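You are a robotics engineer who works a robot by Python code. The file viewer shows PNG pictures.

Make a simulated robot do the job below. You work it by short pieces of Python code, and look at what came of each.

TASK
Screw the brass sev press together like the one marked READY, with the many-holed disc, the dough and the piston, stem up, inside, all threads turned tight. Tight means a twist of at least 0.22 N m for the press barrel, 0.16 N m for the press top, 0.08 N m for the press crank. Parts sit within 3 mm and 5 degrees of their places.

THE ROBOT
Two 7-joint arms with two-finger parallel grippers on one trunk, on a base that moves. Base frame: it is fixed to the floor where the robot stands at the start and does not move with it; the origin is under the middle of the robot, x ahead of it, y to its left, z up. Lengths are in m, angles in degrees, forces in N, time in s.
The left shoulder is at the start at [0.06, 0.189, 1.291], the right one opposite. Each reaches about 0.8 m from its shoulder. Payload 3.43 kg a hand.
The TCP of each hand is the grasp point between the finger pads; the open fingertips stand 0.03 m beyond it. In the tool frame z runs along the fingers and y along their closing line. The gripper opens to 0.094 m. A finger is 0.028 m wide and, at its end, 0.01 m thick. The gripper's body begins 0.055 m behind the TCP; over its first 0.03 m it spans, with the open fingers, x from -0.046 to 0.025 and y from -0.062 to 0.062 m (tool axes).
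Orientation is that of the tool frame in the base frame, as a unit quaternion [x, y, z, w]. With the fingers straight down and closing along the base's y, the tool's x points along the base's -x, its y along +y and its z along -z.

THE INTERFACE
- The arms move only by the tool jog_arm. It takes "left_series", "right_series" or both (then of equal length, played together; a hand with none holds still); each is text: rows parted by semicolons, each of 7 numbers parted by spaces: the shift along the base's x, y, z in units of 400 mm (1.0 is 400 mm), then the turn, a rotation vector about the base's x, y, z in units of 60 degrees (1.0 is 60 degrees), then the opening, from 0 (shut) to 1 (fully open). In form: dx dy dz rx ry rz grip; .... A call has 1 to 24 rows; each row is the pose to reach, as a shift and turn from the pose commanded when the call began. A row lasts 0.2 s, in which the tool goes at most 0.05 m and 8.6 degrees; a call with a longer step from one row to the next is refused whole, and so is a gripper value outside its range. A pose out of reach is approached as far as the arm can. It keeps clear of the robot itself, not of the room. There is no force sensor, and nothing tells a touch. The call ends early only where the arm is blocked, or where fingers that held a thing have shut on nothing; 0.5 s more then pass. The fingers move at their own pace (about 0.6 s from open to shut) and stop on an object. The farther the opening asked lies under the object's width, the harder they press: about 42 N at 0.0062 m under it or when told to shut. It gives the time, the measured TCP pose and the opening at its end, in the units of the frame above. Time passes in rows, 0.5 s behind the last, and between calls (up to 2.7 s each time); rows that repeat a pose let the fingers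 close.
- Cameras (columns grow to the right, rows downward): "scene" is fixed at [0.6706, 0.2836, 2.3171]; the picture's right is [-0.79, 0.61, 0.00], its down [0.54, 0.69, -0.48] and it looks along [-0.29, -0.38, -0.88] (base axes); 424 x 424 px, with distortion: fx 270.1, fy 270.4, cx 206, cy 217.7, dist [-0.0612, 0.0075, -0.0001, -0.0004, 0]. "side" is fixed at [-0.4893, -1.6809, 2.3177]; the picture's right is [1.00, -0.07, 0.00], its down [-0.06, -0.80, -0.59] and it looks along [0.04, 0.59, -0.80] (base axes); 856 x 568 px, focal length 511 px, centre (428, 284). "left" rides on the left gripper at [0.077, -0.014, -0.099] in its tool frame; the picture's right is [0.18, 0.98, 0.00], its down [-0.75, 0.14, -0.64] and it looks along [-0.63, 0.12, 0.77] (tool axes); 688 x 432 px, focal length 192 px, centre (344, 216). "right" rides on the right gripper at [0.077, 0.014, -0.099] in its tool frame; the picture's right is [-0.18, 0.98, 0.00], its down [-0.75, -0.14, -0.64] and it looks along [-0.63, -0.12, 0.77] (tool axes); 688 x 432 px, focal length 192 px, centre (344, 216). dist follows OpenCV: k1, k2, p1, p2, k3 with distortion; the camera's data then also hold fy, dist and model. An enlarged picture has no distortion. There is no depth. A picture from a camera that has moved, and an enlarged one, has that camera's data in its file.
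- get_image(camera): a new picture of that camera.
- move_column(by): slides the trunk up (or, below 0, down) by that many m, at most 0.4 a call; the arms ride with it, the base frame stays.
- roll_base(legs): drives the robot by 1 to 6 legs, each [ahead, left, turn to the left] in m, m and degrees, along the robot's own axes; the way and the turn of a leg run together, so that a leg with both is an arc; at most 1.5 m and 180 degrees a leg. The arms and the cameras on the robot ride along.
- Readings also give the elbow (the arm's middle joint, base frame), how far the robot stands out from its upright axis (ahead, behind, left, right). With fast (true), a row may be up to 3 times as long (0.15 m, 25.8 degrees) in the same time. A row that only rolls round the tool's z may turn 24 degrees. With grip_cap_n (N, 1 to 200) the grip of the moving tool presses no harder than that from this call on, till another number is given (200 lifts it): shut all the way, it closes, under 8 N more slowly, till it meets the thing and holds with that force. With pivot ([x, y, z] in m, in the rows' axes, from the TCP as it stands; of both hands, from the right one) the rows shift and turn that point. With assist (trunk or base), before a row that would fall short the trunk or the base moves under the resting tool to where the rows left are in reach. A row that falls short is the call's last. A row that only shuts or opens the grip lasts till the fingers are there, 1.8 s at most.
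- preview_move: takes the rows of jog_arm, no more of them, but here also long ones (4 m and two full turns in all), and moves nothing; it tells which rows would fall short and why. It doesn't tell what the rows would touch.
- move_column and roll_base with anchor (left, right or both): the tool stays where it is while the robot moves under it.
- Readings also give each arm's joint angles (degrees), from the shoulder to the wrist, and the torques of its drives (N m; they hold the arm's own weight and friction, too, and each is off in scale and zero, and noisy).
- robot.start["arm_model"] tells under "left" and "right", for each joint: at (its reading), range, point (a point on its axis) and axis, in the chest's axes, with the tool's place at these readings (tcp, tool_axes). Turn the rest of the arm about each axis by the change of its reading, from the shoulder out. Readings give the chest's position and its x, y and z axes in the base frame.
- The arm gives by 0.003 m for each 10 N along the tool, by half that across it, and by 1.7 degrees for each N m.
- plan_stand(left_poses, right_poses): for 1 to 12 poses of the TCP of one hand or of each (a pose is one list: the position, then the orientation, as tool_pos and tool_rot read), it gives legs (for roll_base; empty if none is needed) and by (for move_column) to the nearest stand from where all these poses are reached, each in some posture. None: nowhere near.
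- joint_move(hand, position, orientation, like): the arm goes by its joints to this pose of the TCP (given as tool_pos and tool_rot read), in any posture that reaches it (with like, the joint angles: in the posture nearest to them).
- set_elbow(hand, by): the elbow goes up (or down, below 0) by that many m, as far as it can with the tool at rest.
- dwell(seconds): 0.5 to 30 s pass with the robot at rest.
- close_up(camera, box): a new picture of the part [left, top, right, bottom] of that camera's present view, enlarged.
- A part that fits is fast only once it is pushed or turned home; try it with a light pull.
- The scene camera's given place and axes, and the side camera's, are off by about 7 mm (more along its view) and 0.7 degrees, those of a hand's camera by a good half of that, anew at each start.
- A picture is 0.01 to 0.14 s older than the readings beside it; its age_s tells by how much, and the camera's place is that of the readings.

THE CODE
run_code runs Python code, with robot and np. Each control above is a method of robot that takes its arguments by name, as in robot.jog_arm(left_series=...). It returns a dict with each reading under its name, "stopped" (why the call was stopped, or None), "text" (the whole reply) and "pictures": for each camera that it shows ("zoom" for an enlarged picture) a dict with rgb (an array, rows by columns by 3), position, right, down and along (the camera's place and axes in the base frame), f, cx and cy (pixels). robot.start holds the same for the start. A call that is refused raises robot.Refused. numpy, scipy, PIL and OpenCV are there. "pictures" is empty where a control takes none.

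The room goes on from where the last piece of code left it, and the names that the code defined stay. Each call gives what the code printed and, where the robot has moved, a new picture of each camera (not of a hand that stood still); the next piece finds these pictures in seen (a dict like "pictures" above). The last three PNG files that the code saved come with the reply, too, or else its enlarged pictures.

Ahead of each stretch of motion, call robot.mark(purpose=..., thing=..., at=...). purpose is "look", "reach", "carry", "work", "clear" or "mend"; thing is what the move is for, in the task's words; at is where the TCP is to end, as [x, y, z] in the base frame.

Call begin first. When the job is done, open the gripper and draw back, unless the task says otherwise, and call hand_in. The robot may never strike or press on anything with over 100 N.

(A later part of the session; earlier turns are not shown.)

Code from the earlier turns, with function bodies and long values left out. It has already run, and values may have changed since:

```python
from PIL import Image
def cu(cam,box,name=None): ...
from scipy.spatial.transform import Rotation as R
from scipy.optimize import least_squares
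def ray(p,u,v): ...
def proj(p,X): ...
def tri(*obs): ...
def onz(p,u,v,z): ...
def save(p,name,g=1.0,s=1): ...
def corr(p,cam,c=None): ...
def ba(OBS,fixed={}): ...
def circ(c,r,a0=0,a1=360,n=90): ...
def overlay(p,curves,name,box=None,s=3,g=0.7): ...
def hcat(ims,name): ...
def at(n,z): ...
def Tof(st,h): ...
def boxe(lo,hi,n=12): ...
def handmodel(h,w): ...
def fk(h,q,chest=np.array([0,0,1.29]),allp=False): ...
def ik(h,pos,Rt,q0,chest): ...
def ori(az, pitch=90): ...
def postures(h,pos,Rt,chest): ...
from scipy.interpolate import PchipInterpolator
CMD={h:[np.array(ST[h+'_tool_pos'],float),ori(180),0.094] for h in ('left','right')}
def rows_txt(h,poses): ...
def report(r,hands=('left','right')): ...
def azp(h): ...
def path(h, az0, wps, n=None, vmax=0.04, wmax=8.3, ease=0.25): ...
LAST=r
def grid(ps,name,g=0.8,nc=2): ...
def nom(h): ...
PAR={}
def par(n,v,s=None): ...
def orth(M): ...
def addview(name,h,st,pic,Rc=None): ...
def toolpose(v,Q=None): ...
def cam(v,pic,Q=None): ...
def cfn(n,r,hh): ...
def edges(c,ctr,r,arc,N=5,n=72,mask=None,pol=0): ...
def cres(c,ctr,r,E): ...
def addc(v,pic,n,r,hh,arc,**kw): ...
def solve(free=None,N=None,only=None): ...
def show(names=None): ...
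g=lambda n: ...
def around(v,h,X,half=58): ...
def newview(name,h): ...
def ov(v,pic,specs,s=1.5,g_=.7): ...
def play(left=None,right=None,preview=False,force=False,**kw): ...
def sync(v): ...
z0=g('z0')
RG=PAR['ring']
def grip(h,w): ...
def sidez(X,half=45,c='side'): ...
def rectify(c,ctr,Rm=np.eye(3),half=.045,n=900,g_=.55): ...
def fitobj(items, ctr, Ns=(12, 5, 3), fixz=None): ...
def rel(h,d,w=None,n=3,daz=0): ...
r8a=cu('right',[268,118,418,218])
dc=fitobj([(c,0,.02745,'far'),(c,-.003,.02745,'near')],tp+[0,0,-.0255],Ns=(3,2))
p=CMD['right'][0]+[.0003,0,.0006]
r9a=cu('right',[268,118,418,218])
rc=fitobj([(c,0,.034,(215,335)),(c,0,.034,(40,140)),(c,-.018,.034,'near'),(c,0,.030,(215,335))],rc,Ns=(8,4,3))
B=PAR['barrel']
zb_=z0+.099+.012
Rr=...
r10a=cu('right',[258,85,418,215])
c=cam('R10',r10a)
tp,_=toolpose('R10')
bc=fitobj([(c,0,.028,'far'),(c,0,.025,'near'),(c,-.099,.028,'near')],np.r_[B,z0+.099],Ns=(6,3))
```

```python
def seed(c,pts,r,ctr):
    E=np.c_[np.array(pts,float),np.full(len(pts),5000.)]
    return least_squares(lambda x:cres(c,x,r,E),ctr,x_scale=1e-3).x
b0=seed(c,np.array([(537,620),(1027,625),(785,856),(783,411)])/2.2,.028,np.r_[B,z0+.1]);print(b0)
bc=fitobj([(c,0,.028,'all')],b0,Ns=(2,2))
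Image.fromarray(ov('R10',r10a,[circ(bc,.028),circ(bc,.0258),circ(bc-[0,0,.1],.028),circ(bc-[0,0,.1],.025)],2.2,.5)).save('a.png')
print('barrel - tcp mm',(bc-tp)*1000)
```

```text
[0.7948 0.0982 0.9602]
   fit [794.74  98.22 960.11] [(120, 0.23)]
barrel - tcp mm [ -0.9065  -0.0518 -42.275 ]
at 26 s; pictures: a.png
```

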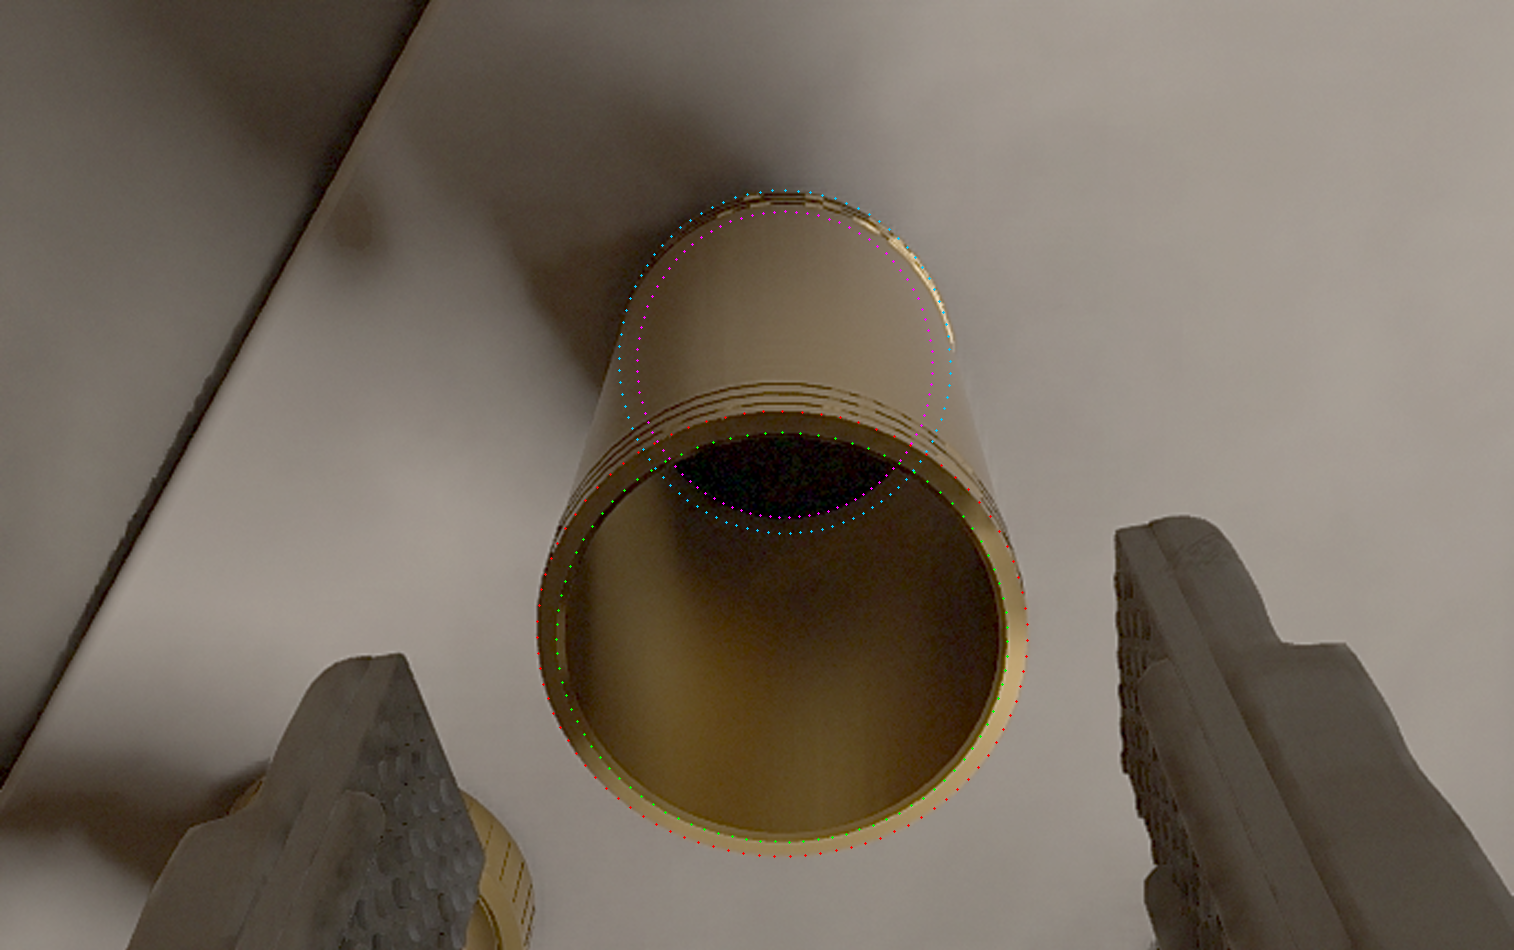

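```python
sync('R10')
Rr=path('right',310,[(1,[bc[0],bc[1],bc[2]+.012],310,90,.066)],n=5)
play(right=Rr+[(Rr[-1][0],Rr[-1][1],0.0)],grip_cap_n=25)
f11=newview('R11','right')
r11a=cu('right',[258,100,428,240]);c=cam('R11',r11a);tp,tR=toolpose('R11');print(tp)
bc2=fitobj([(c,0,.028,(70,190)),(c,0,.0258,(250,10+360))],tp+[0,0,-.012],Ns=(5,2))
print('in tool',tR.T@(bc2-tp)*1000)
Image.fromarray(ov('R11',r11a,[circ(bc2,.028),circ(bc2,.0258),circ(bc2-[0,0,.1],.028)],2,.5)).save('a.png')
ch=np.array(LAST['chest position'])
RG=np.array([.7365,-.2287])
HP=np.array([RG[0],RG[1]+.0155,z0+.0275])
qa=np.array(LAST['left_joint angles'])
qb,e=ik('left',HP+[0,.05,.03],ori(-90,20),np.array([-30,55,40,60,-70,-60,-145.]),ch);print(qb,e)
for t in np.linspace(0,1,9):
    p,Rm,ps=fk('left',qa+(qb-qa)*t,ch,True);print(round(t,2),p,'z',Rm[:,2].round(2),'x',Rm[:,0].round(2),'wrist',ps[5].round(3))
```

```text
sync right [0.75 0.52 1.01]
6 rows; every row is in reach
t 28.5 stopped: None
  right pos [0.7951 0.0983 0.9715] err mm [ 0.4  0.1 -0.6] rot err [-0.2 -0.1  0.1] w 0.0553 
     q [-39.5, 61.2, 15.0, 65.1, -0.2, 38.7, -90.5] tau [0.24, -17.78, -9.9, -3.93, -0.17, -0.25, 0.07]
R11 pose-cmd mm [-0.12  0.06 -0.49]
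[0.7946 0.0983 0.9716]
   fit [795.08  97.89 959.9 ] [(40, 0.15), (40, 0.18)]
in tool [ 0.5638 -0.122  11.7158]
[ -21.8709   67.104    48.6471   54.8089  -71.6692  -66.7883 -170.396 ] 8.424463114166575e-05
0.0 [0.6182 0.2217 1.1447] z [ 0.  0. -1.] x [-0.  1.  0.] wrist [0.617 0.222 1.35 ]
0.12 [0.6977 0.2265 1.1224] z [ 0.16  0.07 -0.98] x [0.35 0.93 0.12] wrist [0.664 0.213 1.324]
0.25 [0.7733 0.2051 1.0966] z [ 0.33  0.04 -0.94] x [0.64 0.72 0.26] wrist [0.706 0.196 1.29 ]
0.38 [0.8349 0.1591 1.0676] z [ 0.47 -0.06 -0.88] x [0.81 0.42 0.4 ] wrist [0.739 0.172 1.249]
0.5 [0.8737 0.0941 1.0361] z [ 0.54 -0.24 -0.81] x [0.84 0.09 0.54] wrist [0.762 0.144 1.201]
0.62 [0.8834 0.0189 1.0035] z [ 0.53 -0.46 -0.71] x [ 0.72 -0.2   0.66] wrist [0.774 0.112 1.15 ]
0.75 [ 0.8617 -0.0559  0.9715] z [ 0.43 -0.67 -0.61] x [ 0.5  -0.38  0.78] wrist [0.773 0.081 1.096]
0.88 [ 0.8107 -0.1197  0.9422] z [ 0.25 -0.84 -0.48] x [ 0.24 -0.43  0.87] wrist [0.76  0.053 1.041]
1.0 [ 0.7365 -0.1632  0.9179] z [-0.   -0.94 -0.34] x [ 0.   -0.34  0.94] wrist [0.736 0.029 0.988]
at 29 s; pictures: scene, right, side, a.png
```

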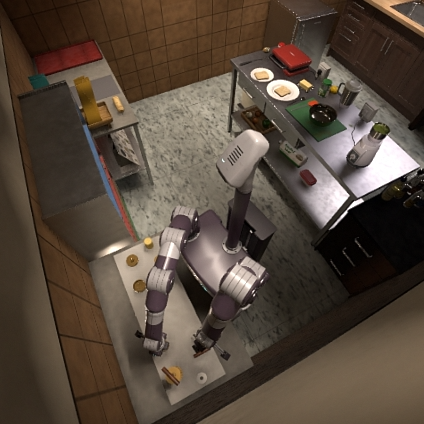

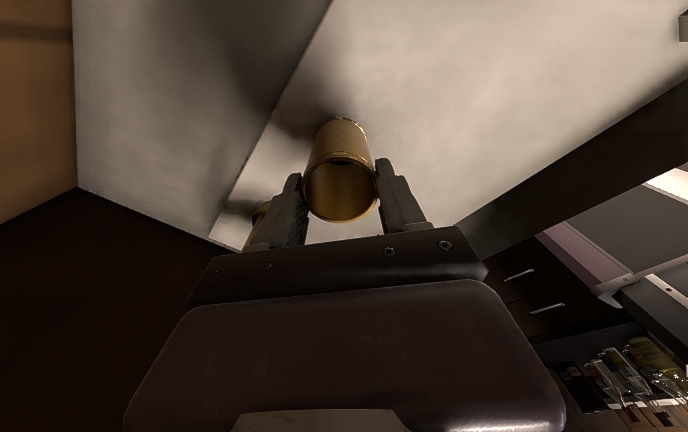

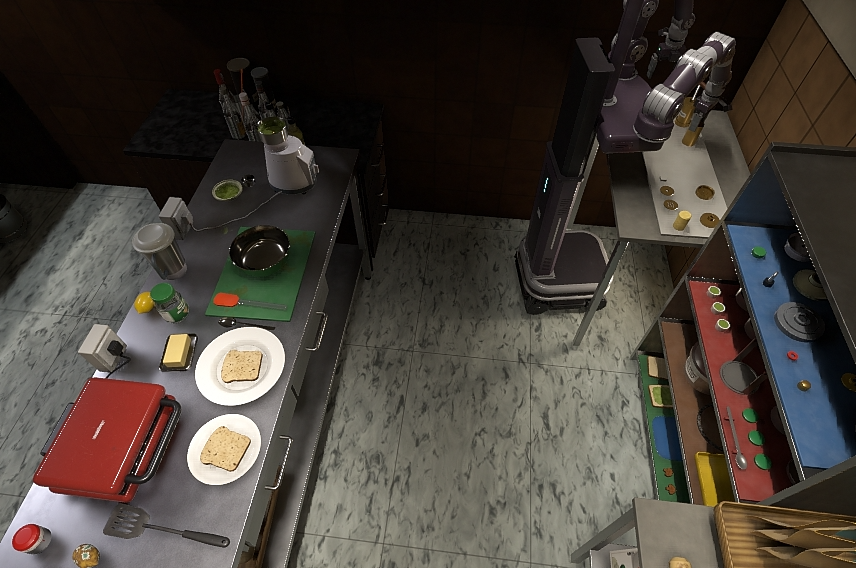

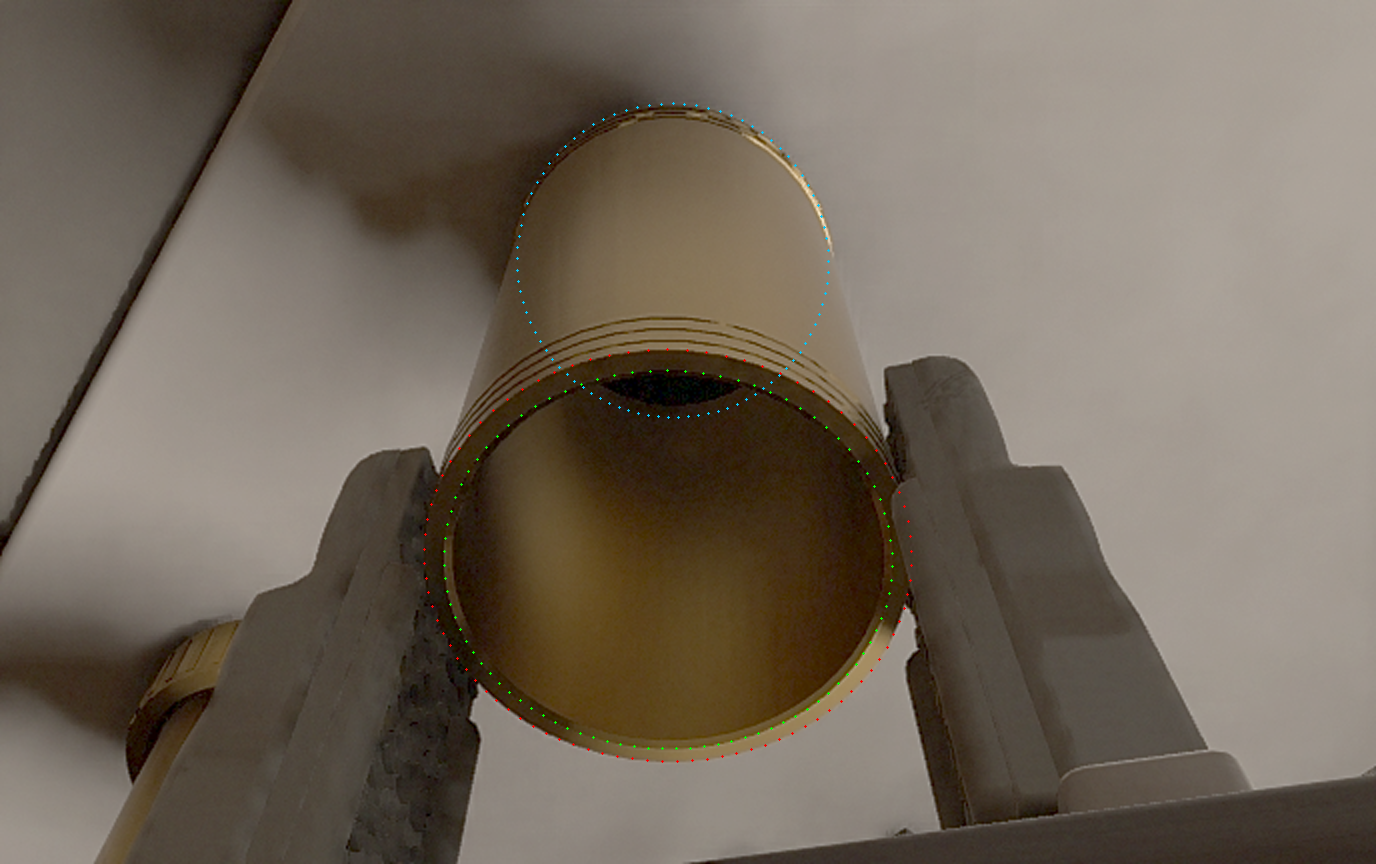

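```python
def timed(fun,vmax=.04,wmax=8.3,ease=.25,n=2):
    while True:
        t=np.linspace(0,1,n+1);e=ease
        s=np.clip(np.where(t<e,t*t/(2*e),np.where(t>1-e,1-e-(1-t)**2/(2*e),t-e/2))/(1-e),0,1)
        ps=[fun(x) for x in s]
        if all(np.linalg.norm(a[0]-b[0])<=vmax and np.degrees(R.from_matrix(a[1]@b[1].T).magnitude())<=wmax for a,b in zip(ps,ps[1:])): return ps[1:]
        n+=1
from scipy.spatial.transform import RotationSpline
def gpath(h,pw,rw,ww=None,start=None,**kw):
    s0=start or CMD[h]
    fp=PchipInterpolator([0]+[k for k,_ in pw],np.array([s0[0]]+[np.array(p,float) for _,p in pw]))
    qs=[R.from_matrix(s0[1]).as_quat()]
    for _,m in rw:
        q=R.from_matrix(m).as_quat();qs.append(q if q@qs[-1]>0 else -q)
    fq=PchipInterpolator([0]+[k for k,_ in rw],np.array(qs))
    ww=ww or [(1,s0[2])];fw=PchipInterpolator([0]+[k for k,_ in ww],[s0[2]]+[w for _,w in ww])
    return timed(lambda s:(fp(s),R.from_quat(fq(s)).as_matrix(),float(fw(s))),**kw)
def simq(h,poses,step=3):
    q=np.array(LAST[h+'_joint angles']);ch=np.array(LAST['chest position'])
    for i,(p,Rm,w) in enumerate(poses):
        q,e=ik(h,p,Rm,q,ch)
        if i%step==0 or i==len(poses)-1: print(i,p.round(3),'cam',(p+Rm@[.09,0,-.11]).round(3),'wrist',(p-Rm[:,2]*.205).round(3),q.round(0),round(e,1))
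zh=z0+.018+.008+.1+.0117
Rr=path('right',310,[(.2,[bc[0]-.002,bc[1]-.01,bc[2]+.012+.035],314,90,0),(.85,[RG[0]+.002,RG[1]+.012,zh+.014],342,90,0),(1,[RG[0],RG[1],zh],345,90,0)],vmax=.035)
qb=np.array([-22,55,75,35,-75,-66,-163.])
rw=[(t,fk('left',qa+(qb-qa)*np.array([min(1,t*1.6),t,t,t,t**1.6,t**.8,t**.8]),ch)[1]) for t in (.2,.4,.6,.8)]
rw=[(t*.85,m) for t,m in rw]+[(.87,ori(-90,20)),(1,ori(-90,20))]
Lp=gpath('left',[(.25,[.72,.10,1.12]),(.5,[.79,-.02,1.04]),(.7,[.775,-.10,.965]),(.87,HP+[0,.06,.03]),(1,HP+[0,.025,.010])],rw,[(1,.088)])
simq('left',Lp)
hold=lambda h,n:[(CMD[h][0].copy(),CMD[h][1],CMD[h][2])]*n
print(len(Rr),len(Lp))
play(left=hold('left',9)+Lp,right=Rr,preview=True);
```

```text
0 [0.62  0.22  1.144] cam [0.62  0.31  1.254] wrist [0.619 0.22  1.349] [  16.   -4.   24.  136.   -0.   24. -106.] 0.0
3 [0.631 0.209 1.144] cam [0.632 0.296 1.256] wrist [0.618 0.204 1.348] [  12.   -5.   25.  137.   -2.   19. -105.] 0.0
6 [0.654 0.183 1.141] cam [0.656 0.264 1.258] wrist [0.614 0.173 1.342] [  3.  -7.  29. 136. -11.  11. -98.] 0.0
9 [0.687 0.144 1.133] cam [0.689 0.217 1.255] wrist [0.611 0.137 1.323] [ -7. -18.  49. 125. -62.   5. -54.] 0.0
12 [0.722 0.097 1.119] cam [0.725 0.16  1.246] wrist [0.614 0.109 1.293] [ -14.  -18.   60.  117. -158.   12.   30.] 0.0
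15 [0.758 0.049 1.094] cam [0.76  0.104 1.225] wrist [0.632 0.093 1.25 ] [ -22.  -18.   77.   99. -164.   18.   23.] 18.8
18 [0.786 0.002 1.058] cam [0.786 0.053 1.19 ] wrist [0.66  0.09  1.194] [ -29.  -16.   95.   75. -164.   20.    9.] 58.7
21 [ 0.789 -0.041  1.022] cam [0.786 0.011 1.154] wrist [0.68  0.086 1.14 ] [ -38.   -2.   95.   66. -164.   29.   -1.] 101.5
24 [ 0.781 -0.08   0.984] cam [ 0.774 -0.023  1.114] wrist [0.696 0.078 1.083] [ -46.   14.   95.   56. -164.   40.   -7.] 139.7
27 [ 0.766 -0.115  0.951] cam [ 0.761 -0.05   1.078] wrist [0.721 0.067 1.035] [ -54.   27.   95.   46. -164.   47.  -14.] 183.4
30 [ 0.739 -0.145  0.924] cam [ 0.739 -0.073  1.047] wrist [0.736 0.047 0.995] [ -63.   39.   95.   38. -164.   55.  -19.] 218.6
33 [ 0.736 -0.168  0.908] cam [ 0.736 -0.095  1.031] wrist [0.736 0.025 0.978] [ -63.   47.   95.   23. -164.   49.  -21.] 214.5
36 [ 0.736 -0.182  0.901] cam [ 0.736 -0.109  1.023] wrist [0.736 0.011 0.971] [ -62.   58.   95.    2. -164.   38.  -24.] 209.4
39 [ 0.736 -0.188  0.898] cam [ 0.736 -0.115  1.02 ] wrist [0.736 0.005 0.968] [ -62.   58.   95.    2. -164.   37.  -24.] 207.0
40 [ 0.736 -0.188  0.898] cam [ 0.736 -0.116  1.02 ] wrist [0.736 0.004 0.968] [ -62.   58.   95.    2. -164.   37.  -24.] 206.9
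26 41
50 rows; left hand would fall short: row 12, 13, 14, 15, 16, 17, 18, 19, 20, 21, 22, 23, 24 (row 12: joint 2, 5 at its end (1 is at the shoulder); short by 0.02 m and 8.0 degrees; another posture of the arm reaches the last pose; with assist the robot looks for a place from which the rows are in reach)
at 29 s; pictures: scene, side
```

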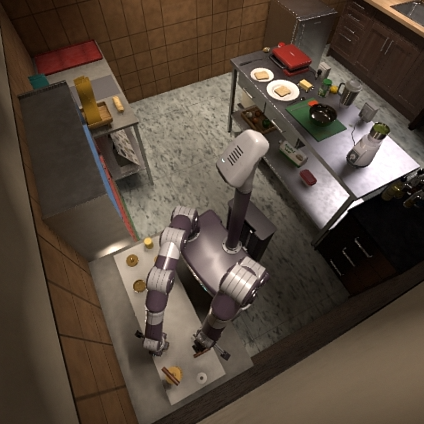

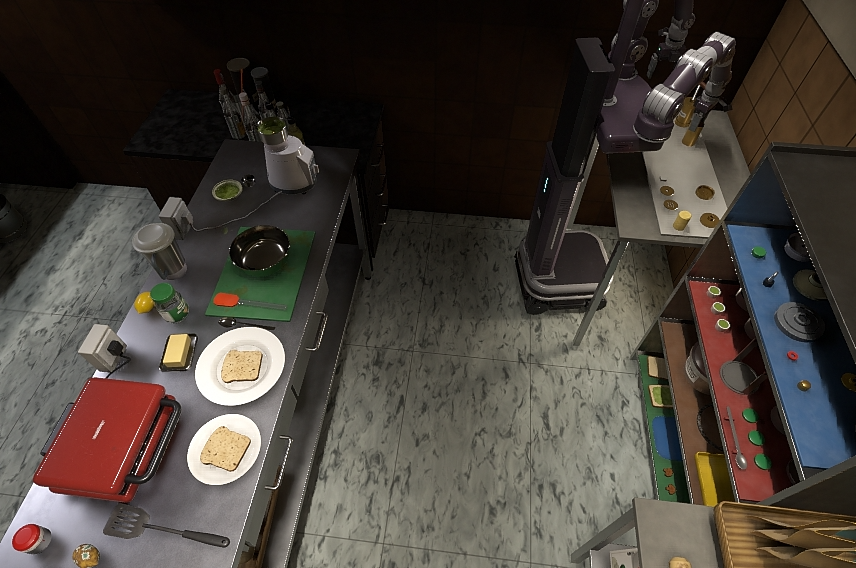

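```python
def wristik(h,W,j3,q0,ch):
    f=lambda x:(fk(h,[x[0],x[1],j3,x[2],0,0,0],ch,True)[2][5]-W)*1000
    x=least_squares(f,[q0[0],q0[1],q0[3]]).x;return np.array([x[0],x[1],j3,x[2]])
def wpath(h,end,qend,mids,ww=None,start=None,qstart=None,**kw):
    # mids: (knot, wrist point, j3, j5, j6, j7); the ends are blended onto the exact poses
    s0=start or CMD[h];ch=np.array(LAST['chest position'])
    q0=np.array(LAST[h+'_joint angles'] if qstart is None else qstart,float)
    q1,e=ik(h,end[0],end[1],np.array(qend,float),ch)
    row=lambda q:np.r_[fk(h,q,ch,True)[2][5],q[2],q[4:]]
    f=PchipInterpolator([0]+[m[0] for m in mids]+[1],np.array([row(q0)]+[np.r_[m[1],m[2:]] for m in mids]+[row(q1)]))
    T=np.linspace(0,1,41);q=q0;ps=[]
    for y in f(T):
        q=np.r_[wristik(h,y[:3],y[3],q,ch),y[4:]];ps.append(fk(h,q,ch))
    d0=s0[0]-ps[0][0];d1=end[0]-ps[-1][0]
    e0=R.from_matrix(s0[1]@ps[0][1].T).as_rotvec();e1=R.from_matrix(end[1]@ps[-1][1].T).as_rotvec()
    pw=[(t,p+d0*(1-t)+d1*t) for t,(p,_) in zip(T,ps)][1:]
    rw=[(t,orth(R.from_rotvec(e0*(1-t)+e1*t).as_matrix()@m)) for t,(_,m) in zip(T,ps)][1:]
    return gpath(h,pw,rw,ww,start=s0,**kw)
PRE=HP+[0,.025,.010];Wend=PRE-ori(-90,20)[:,2]*.205
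Lp=wpath('left',(PRE,ori(-90,20)),[-26,62,70,30,-70,-64,-162],[(.25,[.62,.11,1.31],35,0,-14,-128),(.45,[.64,.07,1.21],48,-8,-42,-146),(.85,Wend+[-.003,.035,.025],66,-70,-64,-162)],[(1,.088)])
simq('left',Lp)
play(left=hold('left',10)+Lp,right=Rr,preview=True);
```

```text
0 [0.62  0.22  1.144] cam [0.62  0.31  1.254] wrist [0.619 0.22  1.349] [  16.   -3.   24.  136.    0.   24. -106.] 0.0
3 [0.632 0.209 1.144] cam [0.634 0.297 1.256] wrist [0.619 0.206 1.349] [  12.   -4.   24.  136.    0.   20. -108.] 0.0
6 [0.658 0.182 1.143] cam [0.664 0.266 1.257] wrist [0.619 0.178 1.344] [   5.   -5.   26.  136.    0.   12. -113.] 0.0
9 [0.69  0.135 1.138] cam [0.702 0.212 1.257] wrist [0.62  0.141 1.331] [  -5.   -3.   28.  136.   -3.   -1. -117.] 0.0
12 [0.722 0.083 1.131] cam [0.732 0.153 1.255] wrist [0.622 0.108 1.308] [ -14.    0.   33.  132.   -0.  -15. -128.] 0.0
15 [0.748 0.039 1.105] cam [0.755 0.1   1.233] wrist [0.629 0.085 1.265] [ -19.    8.   39.  125.   -3.  -31. -138.] 0.0
18 [ 0.767 -0.001  1.063] cam [0.77  0.054 1.194] wrist [0.641 0.07  1.209] [ -21.   19.   44.  115.   -8.  -43. -146.] 0.0
21 [ 0.78  -0.045  1.022] cam [0.783 0.01  1.153] wrist [0.662 0.061 1.152] [ -22.   31.   47.  104.  -20.  -52. -152.] 0.0
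24 [ 0.782 -0.096  0.985] cam [ 0.783 -0.035  1.114] wrist [0.691 0.055 1.09 ] [ -21.   45.   46.   89.  -38.  -60. -160.] 0.0
27 [ 0.767 -0.133  0.952] cam [ 0.767 -0.064  1.077] wrist [0.719 0.049 1.033] [ -20.   59.   43.   76.  -56.  -65. -167.] 0.0
30 [ 0.752 -0.151  0.923] cam [ 0.751 -0.079  1.046] wrist [0.733 0.04  0.995] [ -20.   69.   40.   66.  -66.  -67. -171.] 0.0
33 [ 0.744 -0.167  0.908] cam [ 0.743 -0.094  1.03 ] wrist [0.736 0.025 0.978] [ -23.   73.   38.   61.  -67.  -67. -172.] 0.0
36 [ 0.739 -0.181  0.901] cam [ 0.738 -0.108  1.023] wrist [0.736 0.011 0.97 ] [ -25.   76.   37.   59.  -68.  -67. -172.] 0.0
39 [ 0.737 -0.188  0.898] cam [ 0.737 -0.115  1.02 ] wrist [0.737 0.005 0.968] [ -25.   77.   36.   58.  -68.  -66. -171.] 0.0
40 [ 0.736 -0.188  0.898] cam [ 0.736 -0.116  1.02 ] wrist [0.736 0.004 0.968] [ -26.   77.   36.   58.  -68.  -66. -171.] 0.0
51 rows; every row is in reach
at 29 s; pictures: scene, side
```

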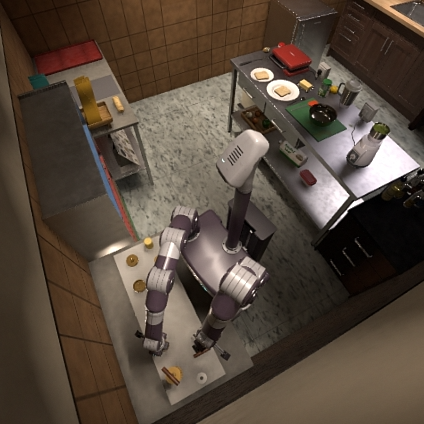

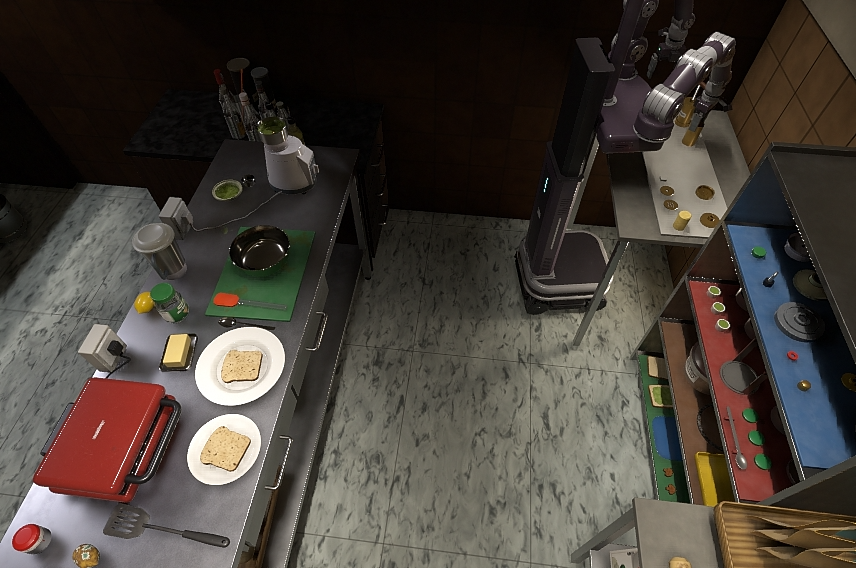

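```python
robot.mark(purpose='carry',thing='press barrel',at=[RG[0],RG[1],zh-.012])
play(left=hold('left',7)+Lp,right=Rr)
print(LAST['text'])
f12=newview('R12','right');g12=newview('L12','left')
r12a=cu('right',[278,92,398,168]);l12a=cu('left',[270,95,430,215])
s12=sidez(np.r_[RG,z0+.08],60);save(s12,'c.png',.55,1.3)
spec=[circ(np.r_[RG,z0+.018],.034),circ(np.r_[RG,z0],.034),circ(np.r_[RG,z0+.026],.028)]
Image.fromarray(ov('R12',r12a,spec,1.6,.5)).save('a.png');Image.fromarray(ov('L12',l12a,spec,1.6,.5)).save('b.png')
```

```text
48 rows; every row is in reach
t 39.5 stopped: None
  left pos [ 0.7368 -0.1886  0.8974] err mm [ 0.3 -0.4 -0.5] rot err [-0.1  0.4 -0.1] w 0.0877 
     q [-25.2, 76.0, 40.0, 54.2, -68.6, -66.3, -170.1] tau [0.03, -14.58, -5.81, -2.19, 0.22, -0.99, 0.0]
  right pos [ 0.7363 -0.2302  0.9974] err mm [-0.2 -1.5 -0.7] rot err [ 0.1  0.2 -0.4] w 0.0552 
     q [1.8, 31.0, 34.1, 103.9, -0.2, 11.0, -166.3] tau [-0.02, -12.78, -8.23, -2.21, -0.04, 0.0, 0.05]
time: 39.5
left_tool_pos: [0.7368, -0.1886, 0.8974]
left_tool_rot: [0.58, -0.578, 0.404, 0.408]
left_width: 0.0877
left_joint angles: [-25.2, 76.0, 40.0, 54.2, -68.6, -66.3, -170.1]
left_joint torques: [0.03, -14.58, -5.81, -2.19, 0.22, -0.99, 0.0]
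left_elbow: [0.664, 0.0381, 1.2279]
right_tool_pos: [0.7363, -0.2302, 0.9974]
right_tool_rot: [0.991, -0.134, -0.002, -0.001]
right_width: 0.0552
right_joint angles: [1.8, 31.0, 34.1, 103.9, -0.2, 11.0, -166.3]
right_joint torques: [-0.02, -12.78, -8.23, -2.21, -0.04, 0.0, 0.05]
right_elbow: [0.6475, -0.2268, 1.4618]
left joints allow a turn about the tool's z of: [0.0, -350.0]
right joints allow a turn about the tool's z of: [340.0, 0.0]
trunk travel left (down, up): [-0.863, 0.127]
robot x, y, heading: [0.3457, -0.0295, -0.2]
stands out: [0.486, 0.247, 0.275, 0.257]
chest position: [0.3524, -0.0308, 1.2894]
chest axes: [[1.0, 0.0001, -0.0021], [-0.0001, 1.0, 0.0008], [0.0021, -0.0008, 1.0]]
R12 pose-cmd mm [ 0.24 -1.09 -0.19]
L12 pose-cmd mm [ 0.59 -0.81 -0.62]
at 40 s; pictures: scene, right, left, side, c.png, a.png, b.png
```

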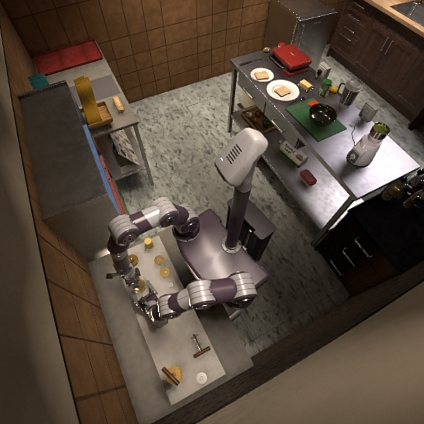

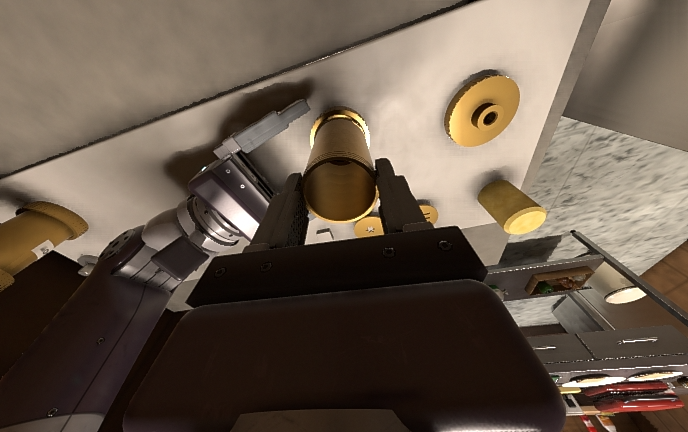

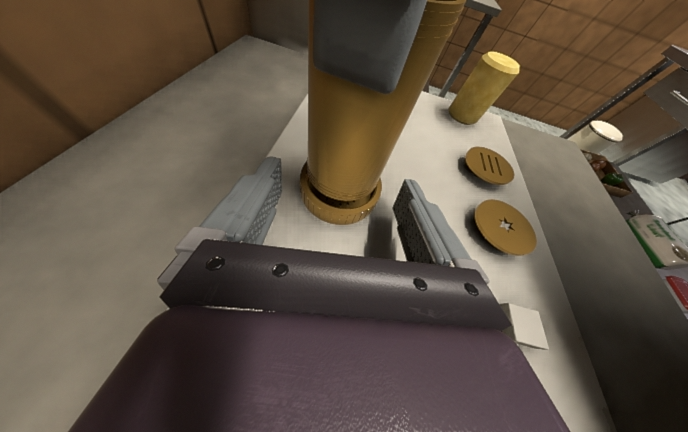

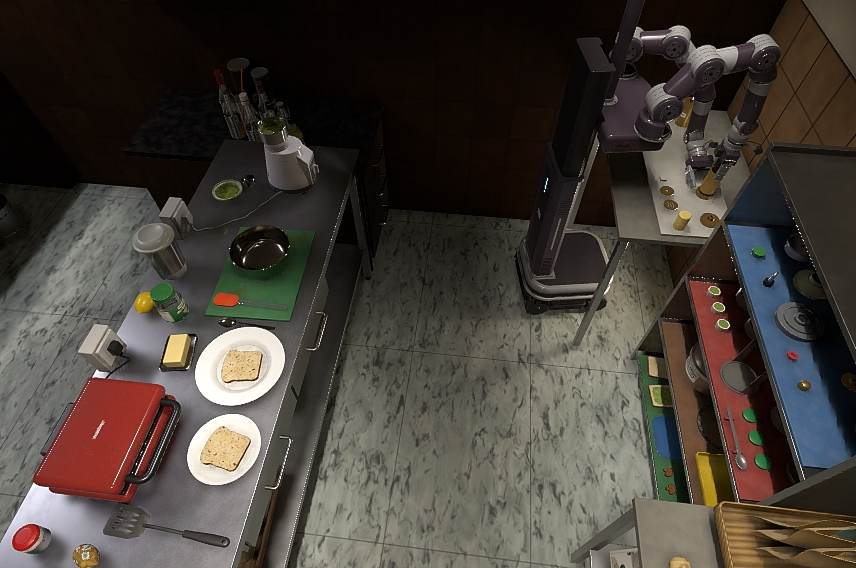

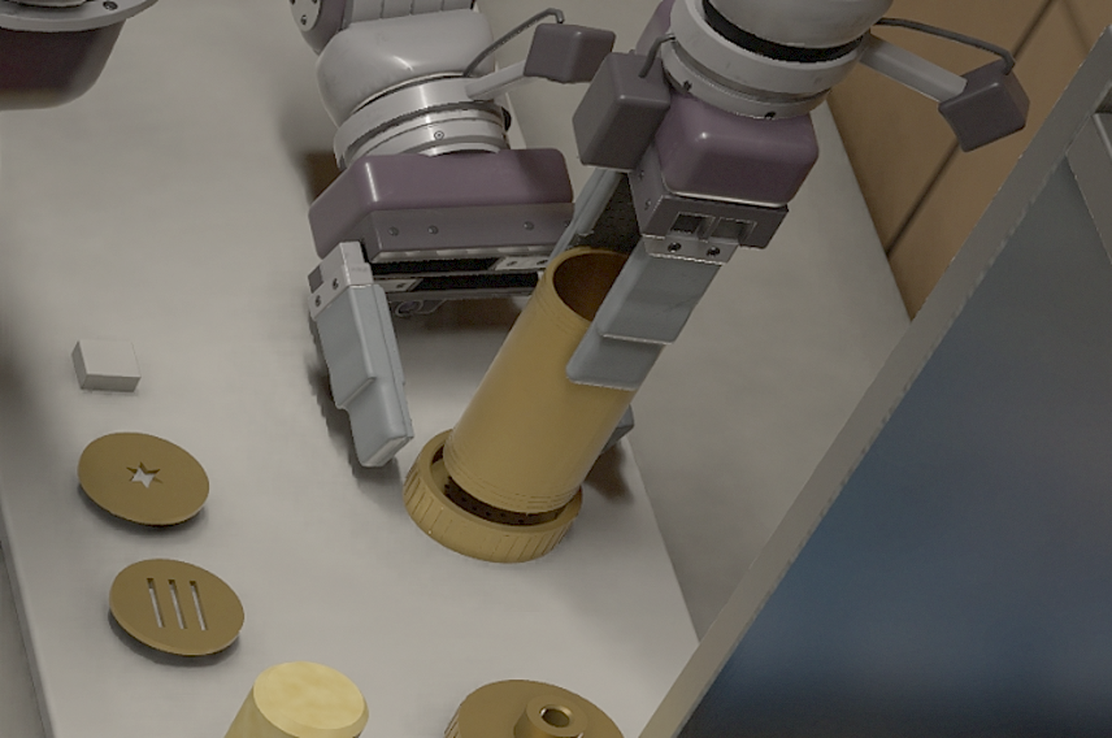

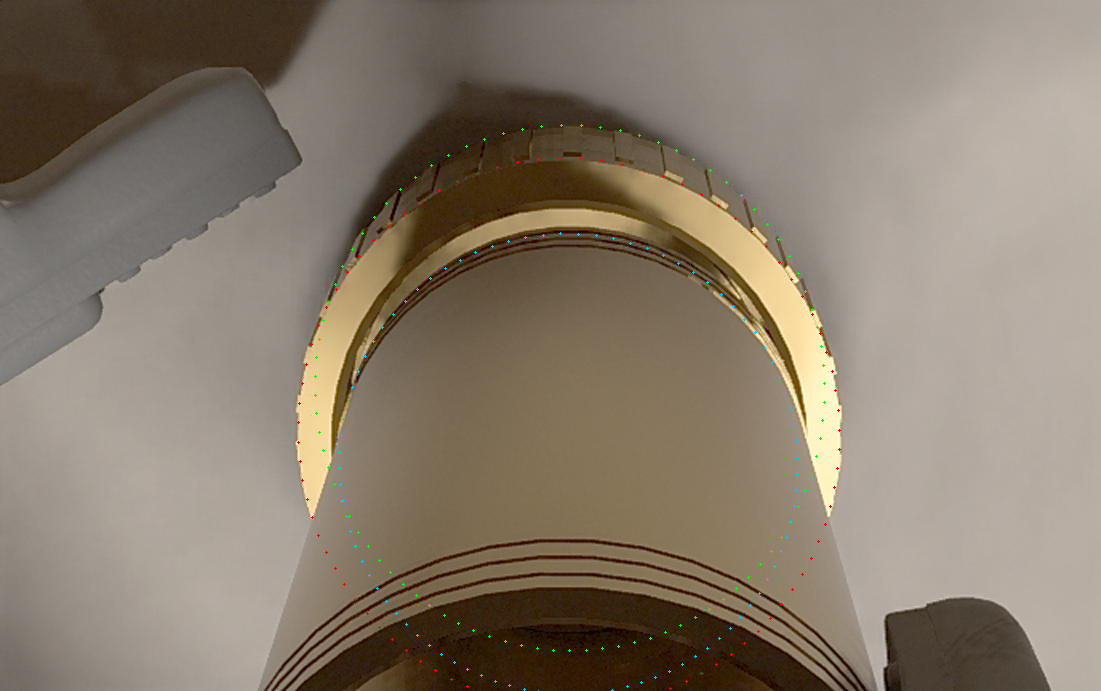

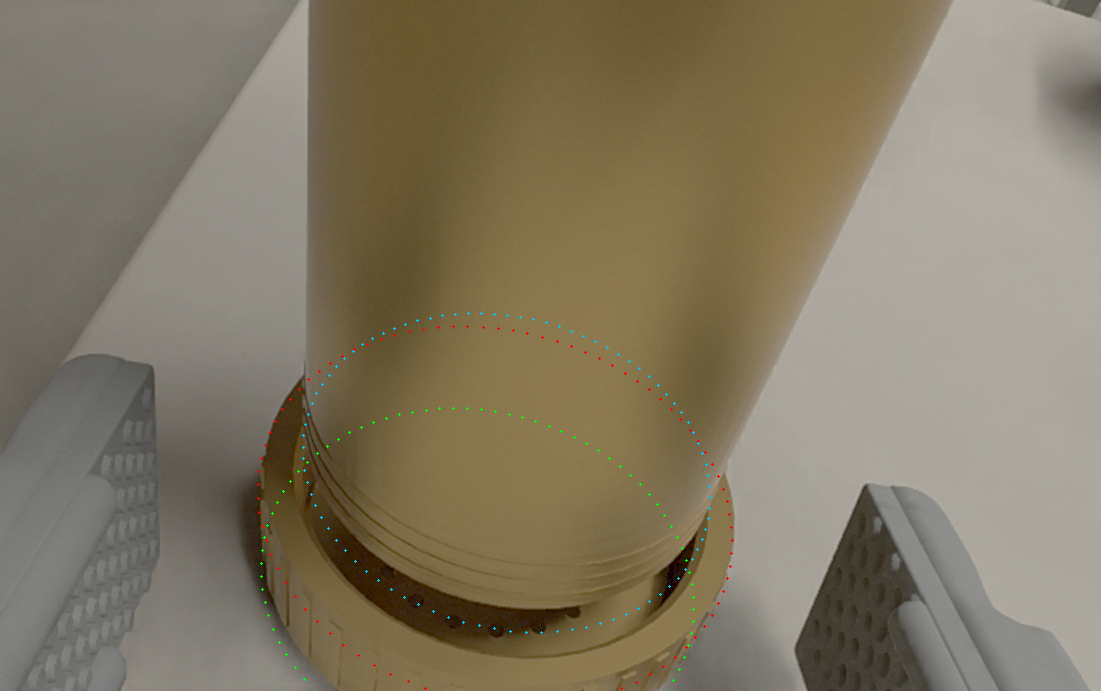

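```python
l12b=cu('left',[280,150,404,228]);c=cam('L12',l12b)
rcL=fitobj([(c,0,.034,(-35,10)),(c,0,.034,(170,205)),(c,-.018,.034,'near'),(c,0,.030,(20,160))],np.r_[RG,z0+.018],Ns=(5,3))
sync('L12')
HP=np.array([rcL[0],rcL[1]+.0155,z0+.0278])
robot.mark(purpose='reach',thing='press ring',at=list(HP))
Lp=gpath('left',[(1,HP)],[(1,ori(-90,20))],[(1,.080)],n=5)
play(left=Lp+[(HP,ori(-90,20),0.0)],grip_cap_n=200)
f13=newview('R13','right');g13=newview('L13','left')
r13a=cu('right',[278,92,398,168]);l13a=cu('left',[270,170,415,260])
cL=cam('L13',l13a);cR=cam('R13',r13a)
rcL=fitobj([(cL,0,.034,(-35,10)),(cL,0,.034,(170,205)),(cL,-.018,.034,(30,150)),(cL,0,.030,(20,160))],np.r_[RG,z0+.018],Ns=(6,3))
rcR=fitobj([(cR,0,.034,(-70,40)),(cR,-.018,.034,(-60,20)),(cR,0,.030,(-100,70))],np.r_[RG,z0+.018],Ns=(5,3),fixz=z0+.018)
Image.fromarray(ov('R13',r13a,[circ(rcR,.034),circ(rcR,.03),circ(rcR+[0,0,.0095],.028)],2,.5)).save('a.png')
Image.fromarray(ov('L13',l13a,[circ(rcL,.034),circ(rcL,.03),circ(rcL+[0,0,.0095],.028)],2,.5)).save('b.png')
s13=sidez(np.r_[RG,z0+.08],60);save(s13,'c.png',.55,1.3)
```

```text
fit [ 736.36 -229.59  879.05] [(13, 0.74), (12, 1.11), (27, 0.56)]
sync left [ 0.59 -0.81 -0.62]
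6 rows; every row is in reach
t 41.8 stopped: None
  left pos [ 0.7357 -0.2139  0.8875] err mm [-0.7  0.2 -0.7] rot err [-0.   0.6 -0.2] w 0.0671 
     q [-28.9, 79.8, 37.6, 50.5, -65.8, -64.6, -167.8] tau [-0.11, -14.92, -6.04, -2.41, 0.31, -1.0, -0.01]
R13 pose-cmd mm [ 0.04 -0.89 -0.1 ]
L13 pose-cmd mm [-1.09  0.21 -1.05]
   fit [ 736.15 -229.62  878.61] [(12, 0.91), (8, 1.7), (34, 0.81), (15, 0.68)]
   fit [ 736.23 -227.92  878.37] [(32, 1.85), (22, 1.07), (53, 1.45)]
at 42 s; pictures: scene, left, side, a.png, b.png, c.png
```

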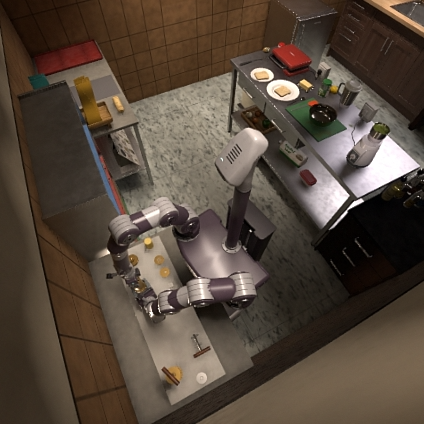

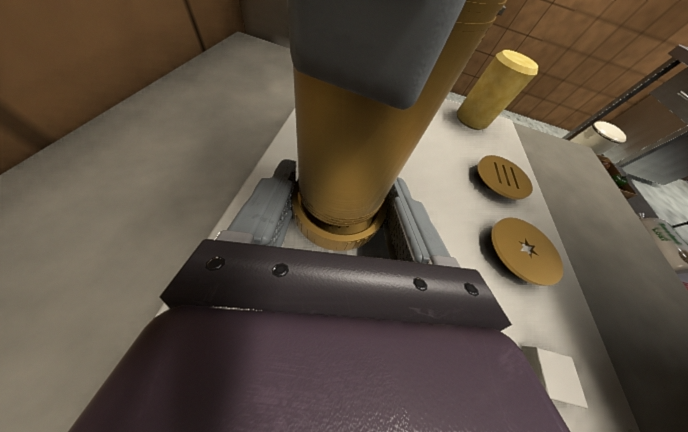

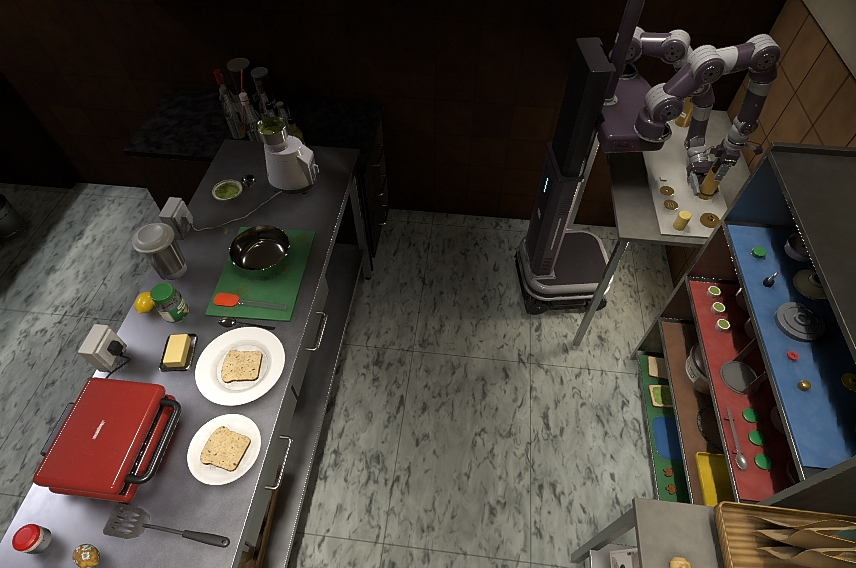

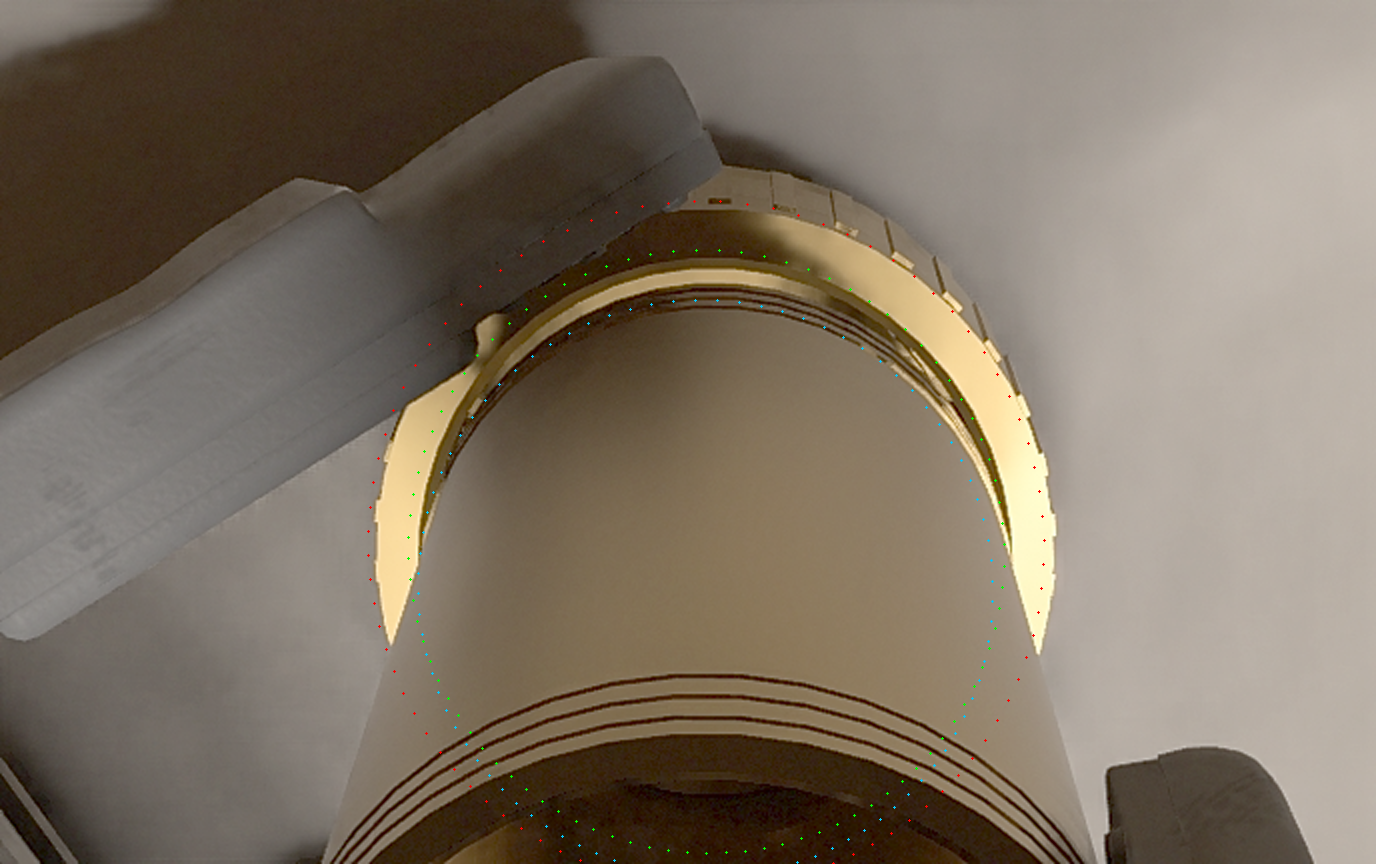

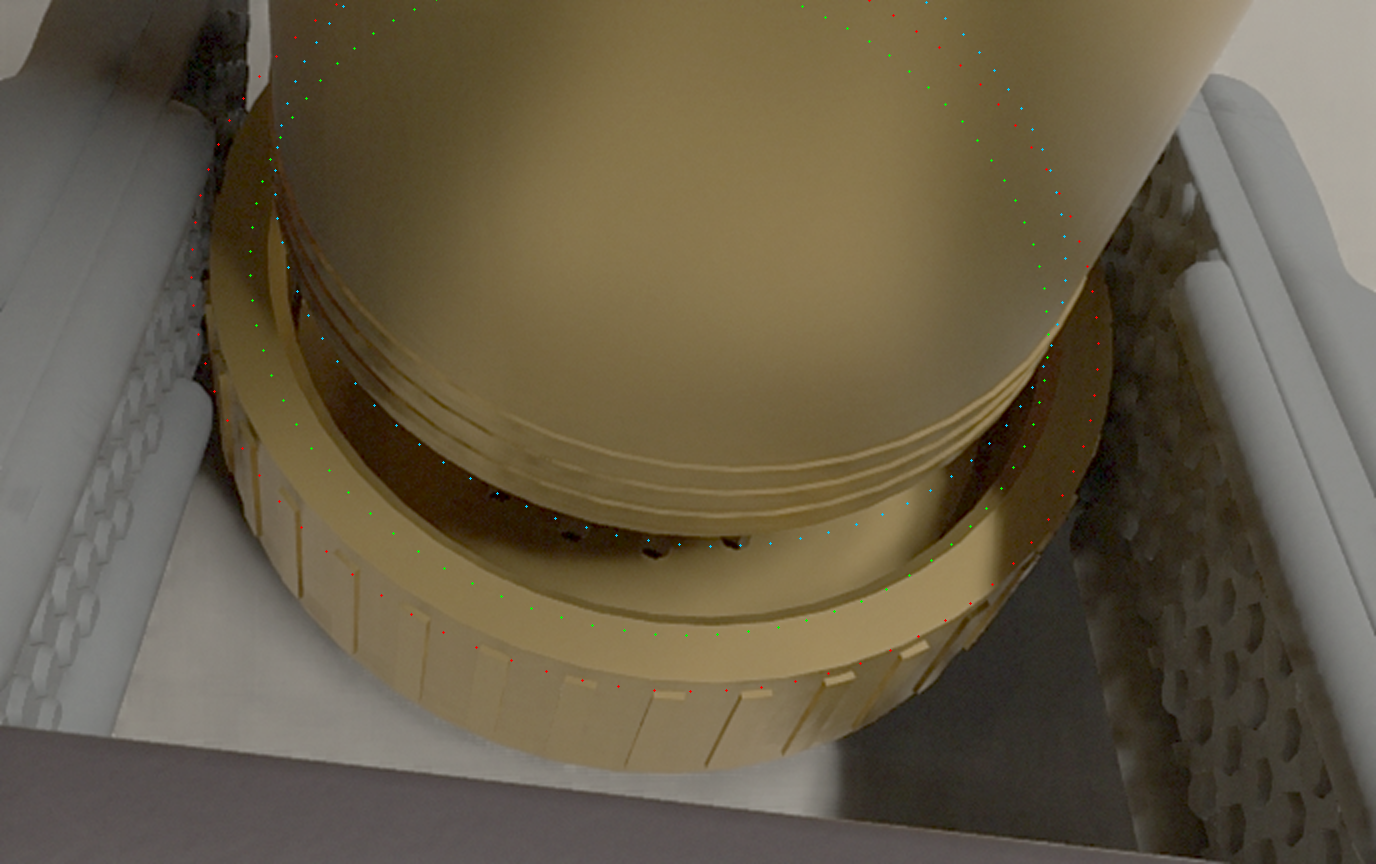

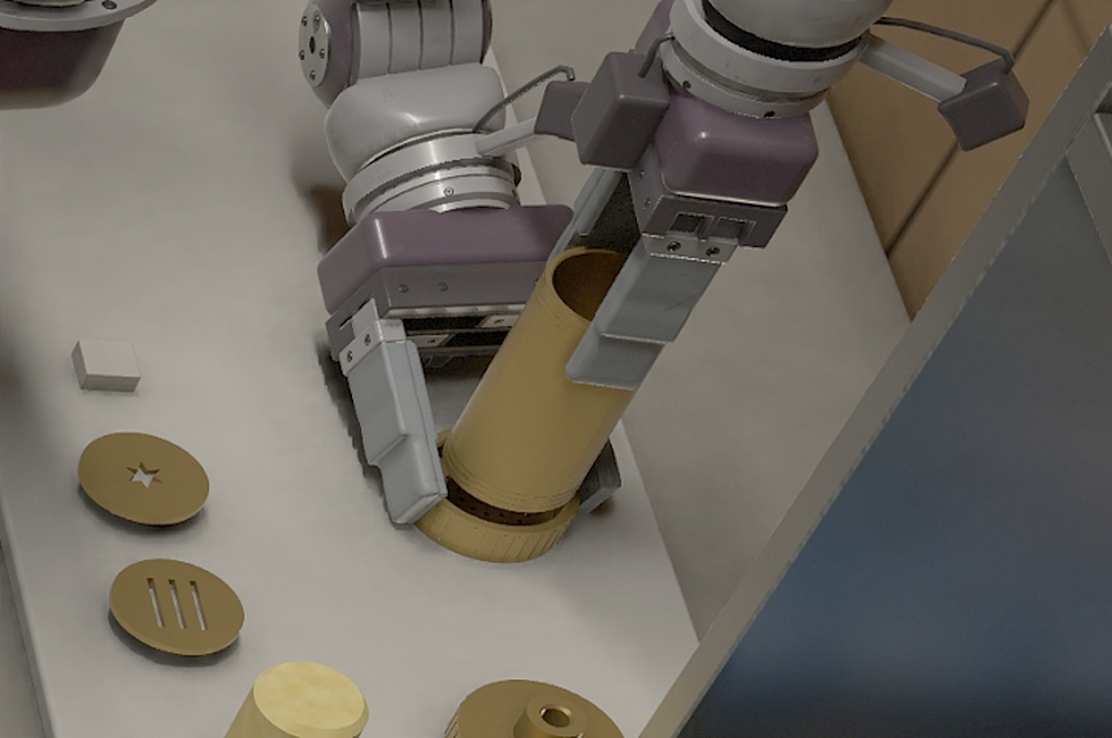

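```python
rcL=seed(cL,np.array([(211,270),(1112,360),(700,682),(400,602),(1000,585)])/2,.034,rcL)
rcL=fitobj([(cL,0,.034,(-30,10)),(cL,0,.034,(175,200)),(cL,-.018,.034,(30,150)),(cL,0,.030,(20,160))],rcL,Ns=(2,))
rcR=seed(cR,np.array([(378,530),(1051,530),(720,210),(900,270)])/2,.034,rcR);print(rcR,toolpose('R13')[0])
robot.mark(purpose='carry',thing='press barrel',at=list(CMD['right'][0]+[0,0,-.0135]))
play(right=rel('right',[-.0004,0,-.0135],n=5))
l14a=cu('left',[270,170,415,260]);r14a=cu('right',[278,92,398,168]);f14=newview('R14','right')
Image.fromarray(ov('L13',l14a,[circ(rcL,.034),circ(rcL,.028)],2,.5)).save('a.png');save(r14a,'b.png',.5,1.5)
```

```text
fit [ 735.05 -230.26  878.64] [(12, 0.42), (7, 0.56), (40, 0.15), (37, 0.2)]
[ 0.7352 -0.2283  0.8784] [ 0.7365 -0.2296  0.998 ]
5 rows; every row is in reach
t 43.2 stopped: None
  right pos [ 0.736  -0.2296  0.9853] err mm [-0.1 -0.9  0.7] rot err [0.  0.1 0.2] w 0.0553 
     q [1.8, 33.1, 34.7, 102.5, 0.2, 9.8, -167.1] tau [0.85, -12.26, -8.23, -2.88, -0.15, -0.86, 0.11]
R14 pose-cmd mm [ 0.6  -0.53  0.46]
at 43 s; pictures: scene, right, side, a.png, b.png
```

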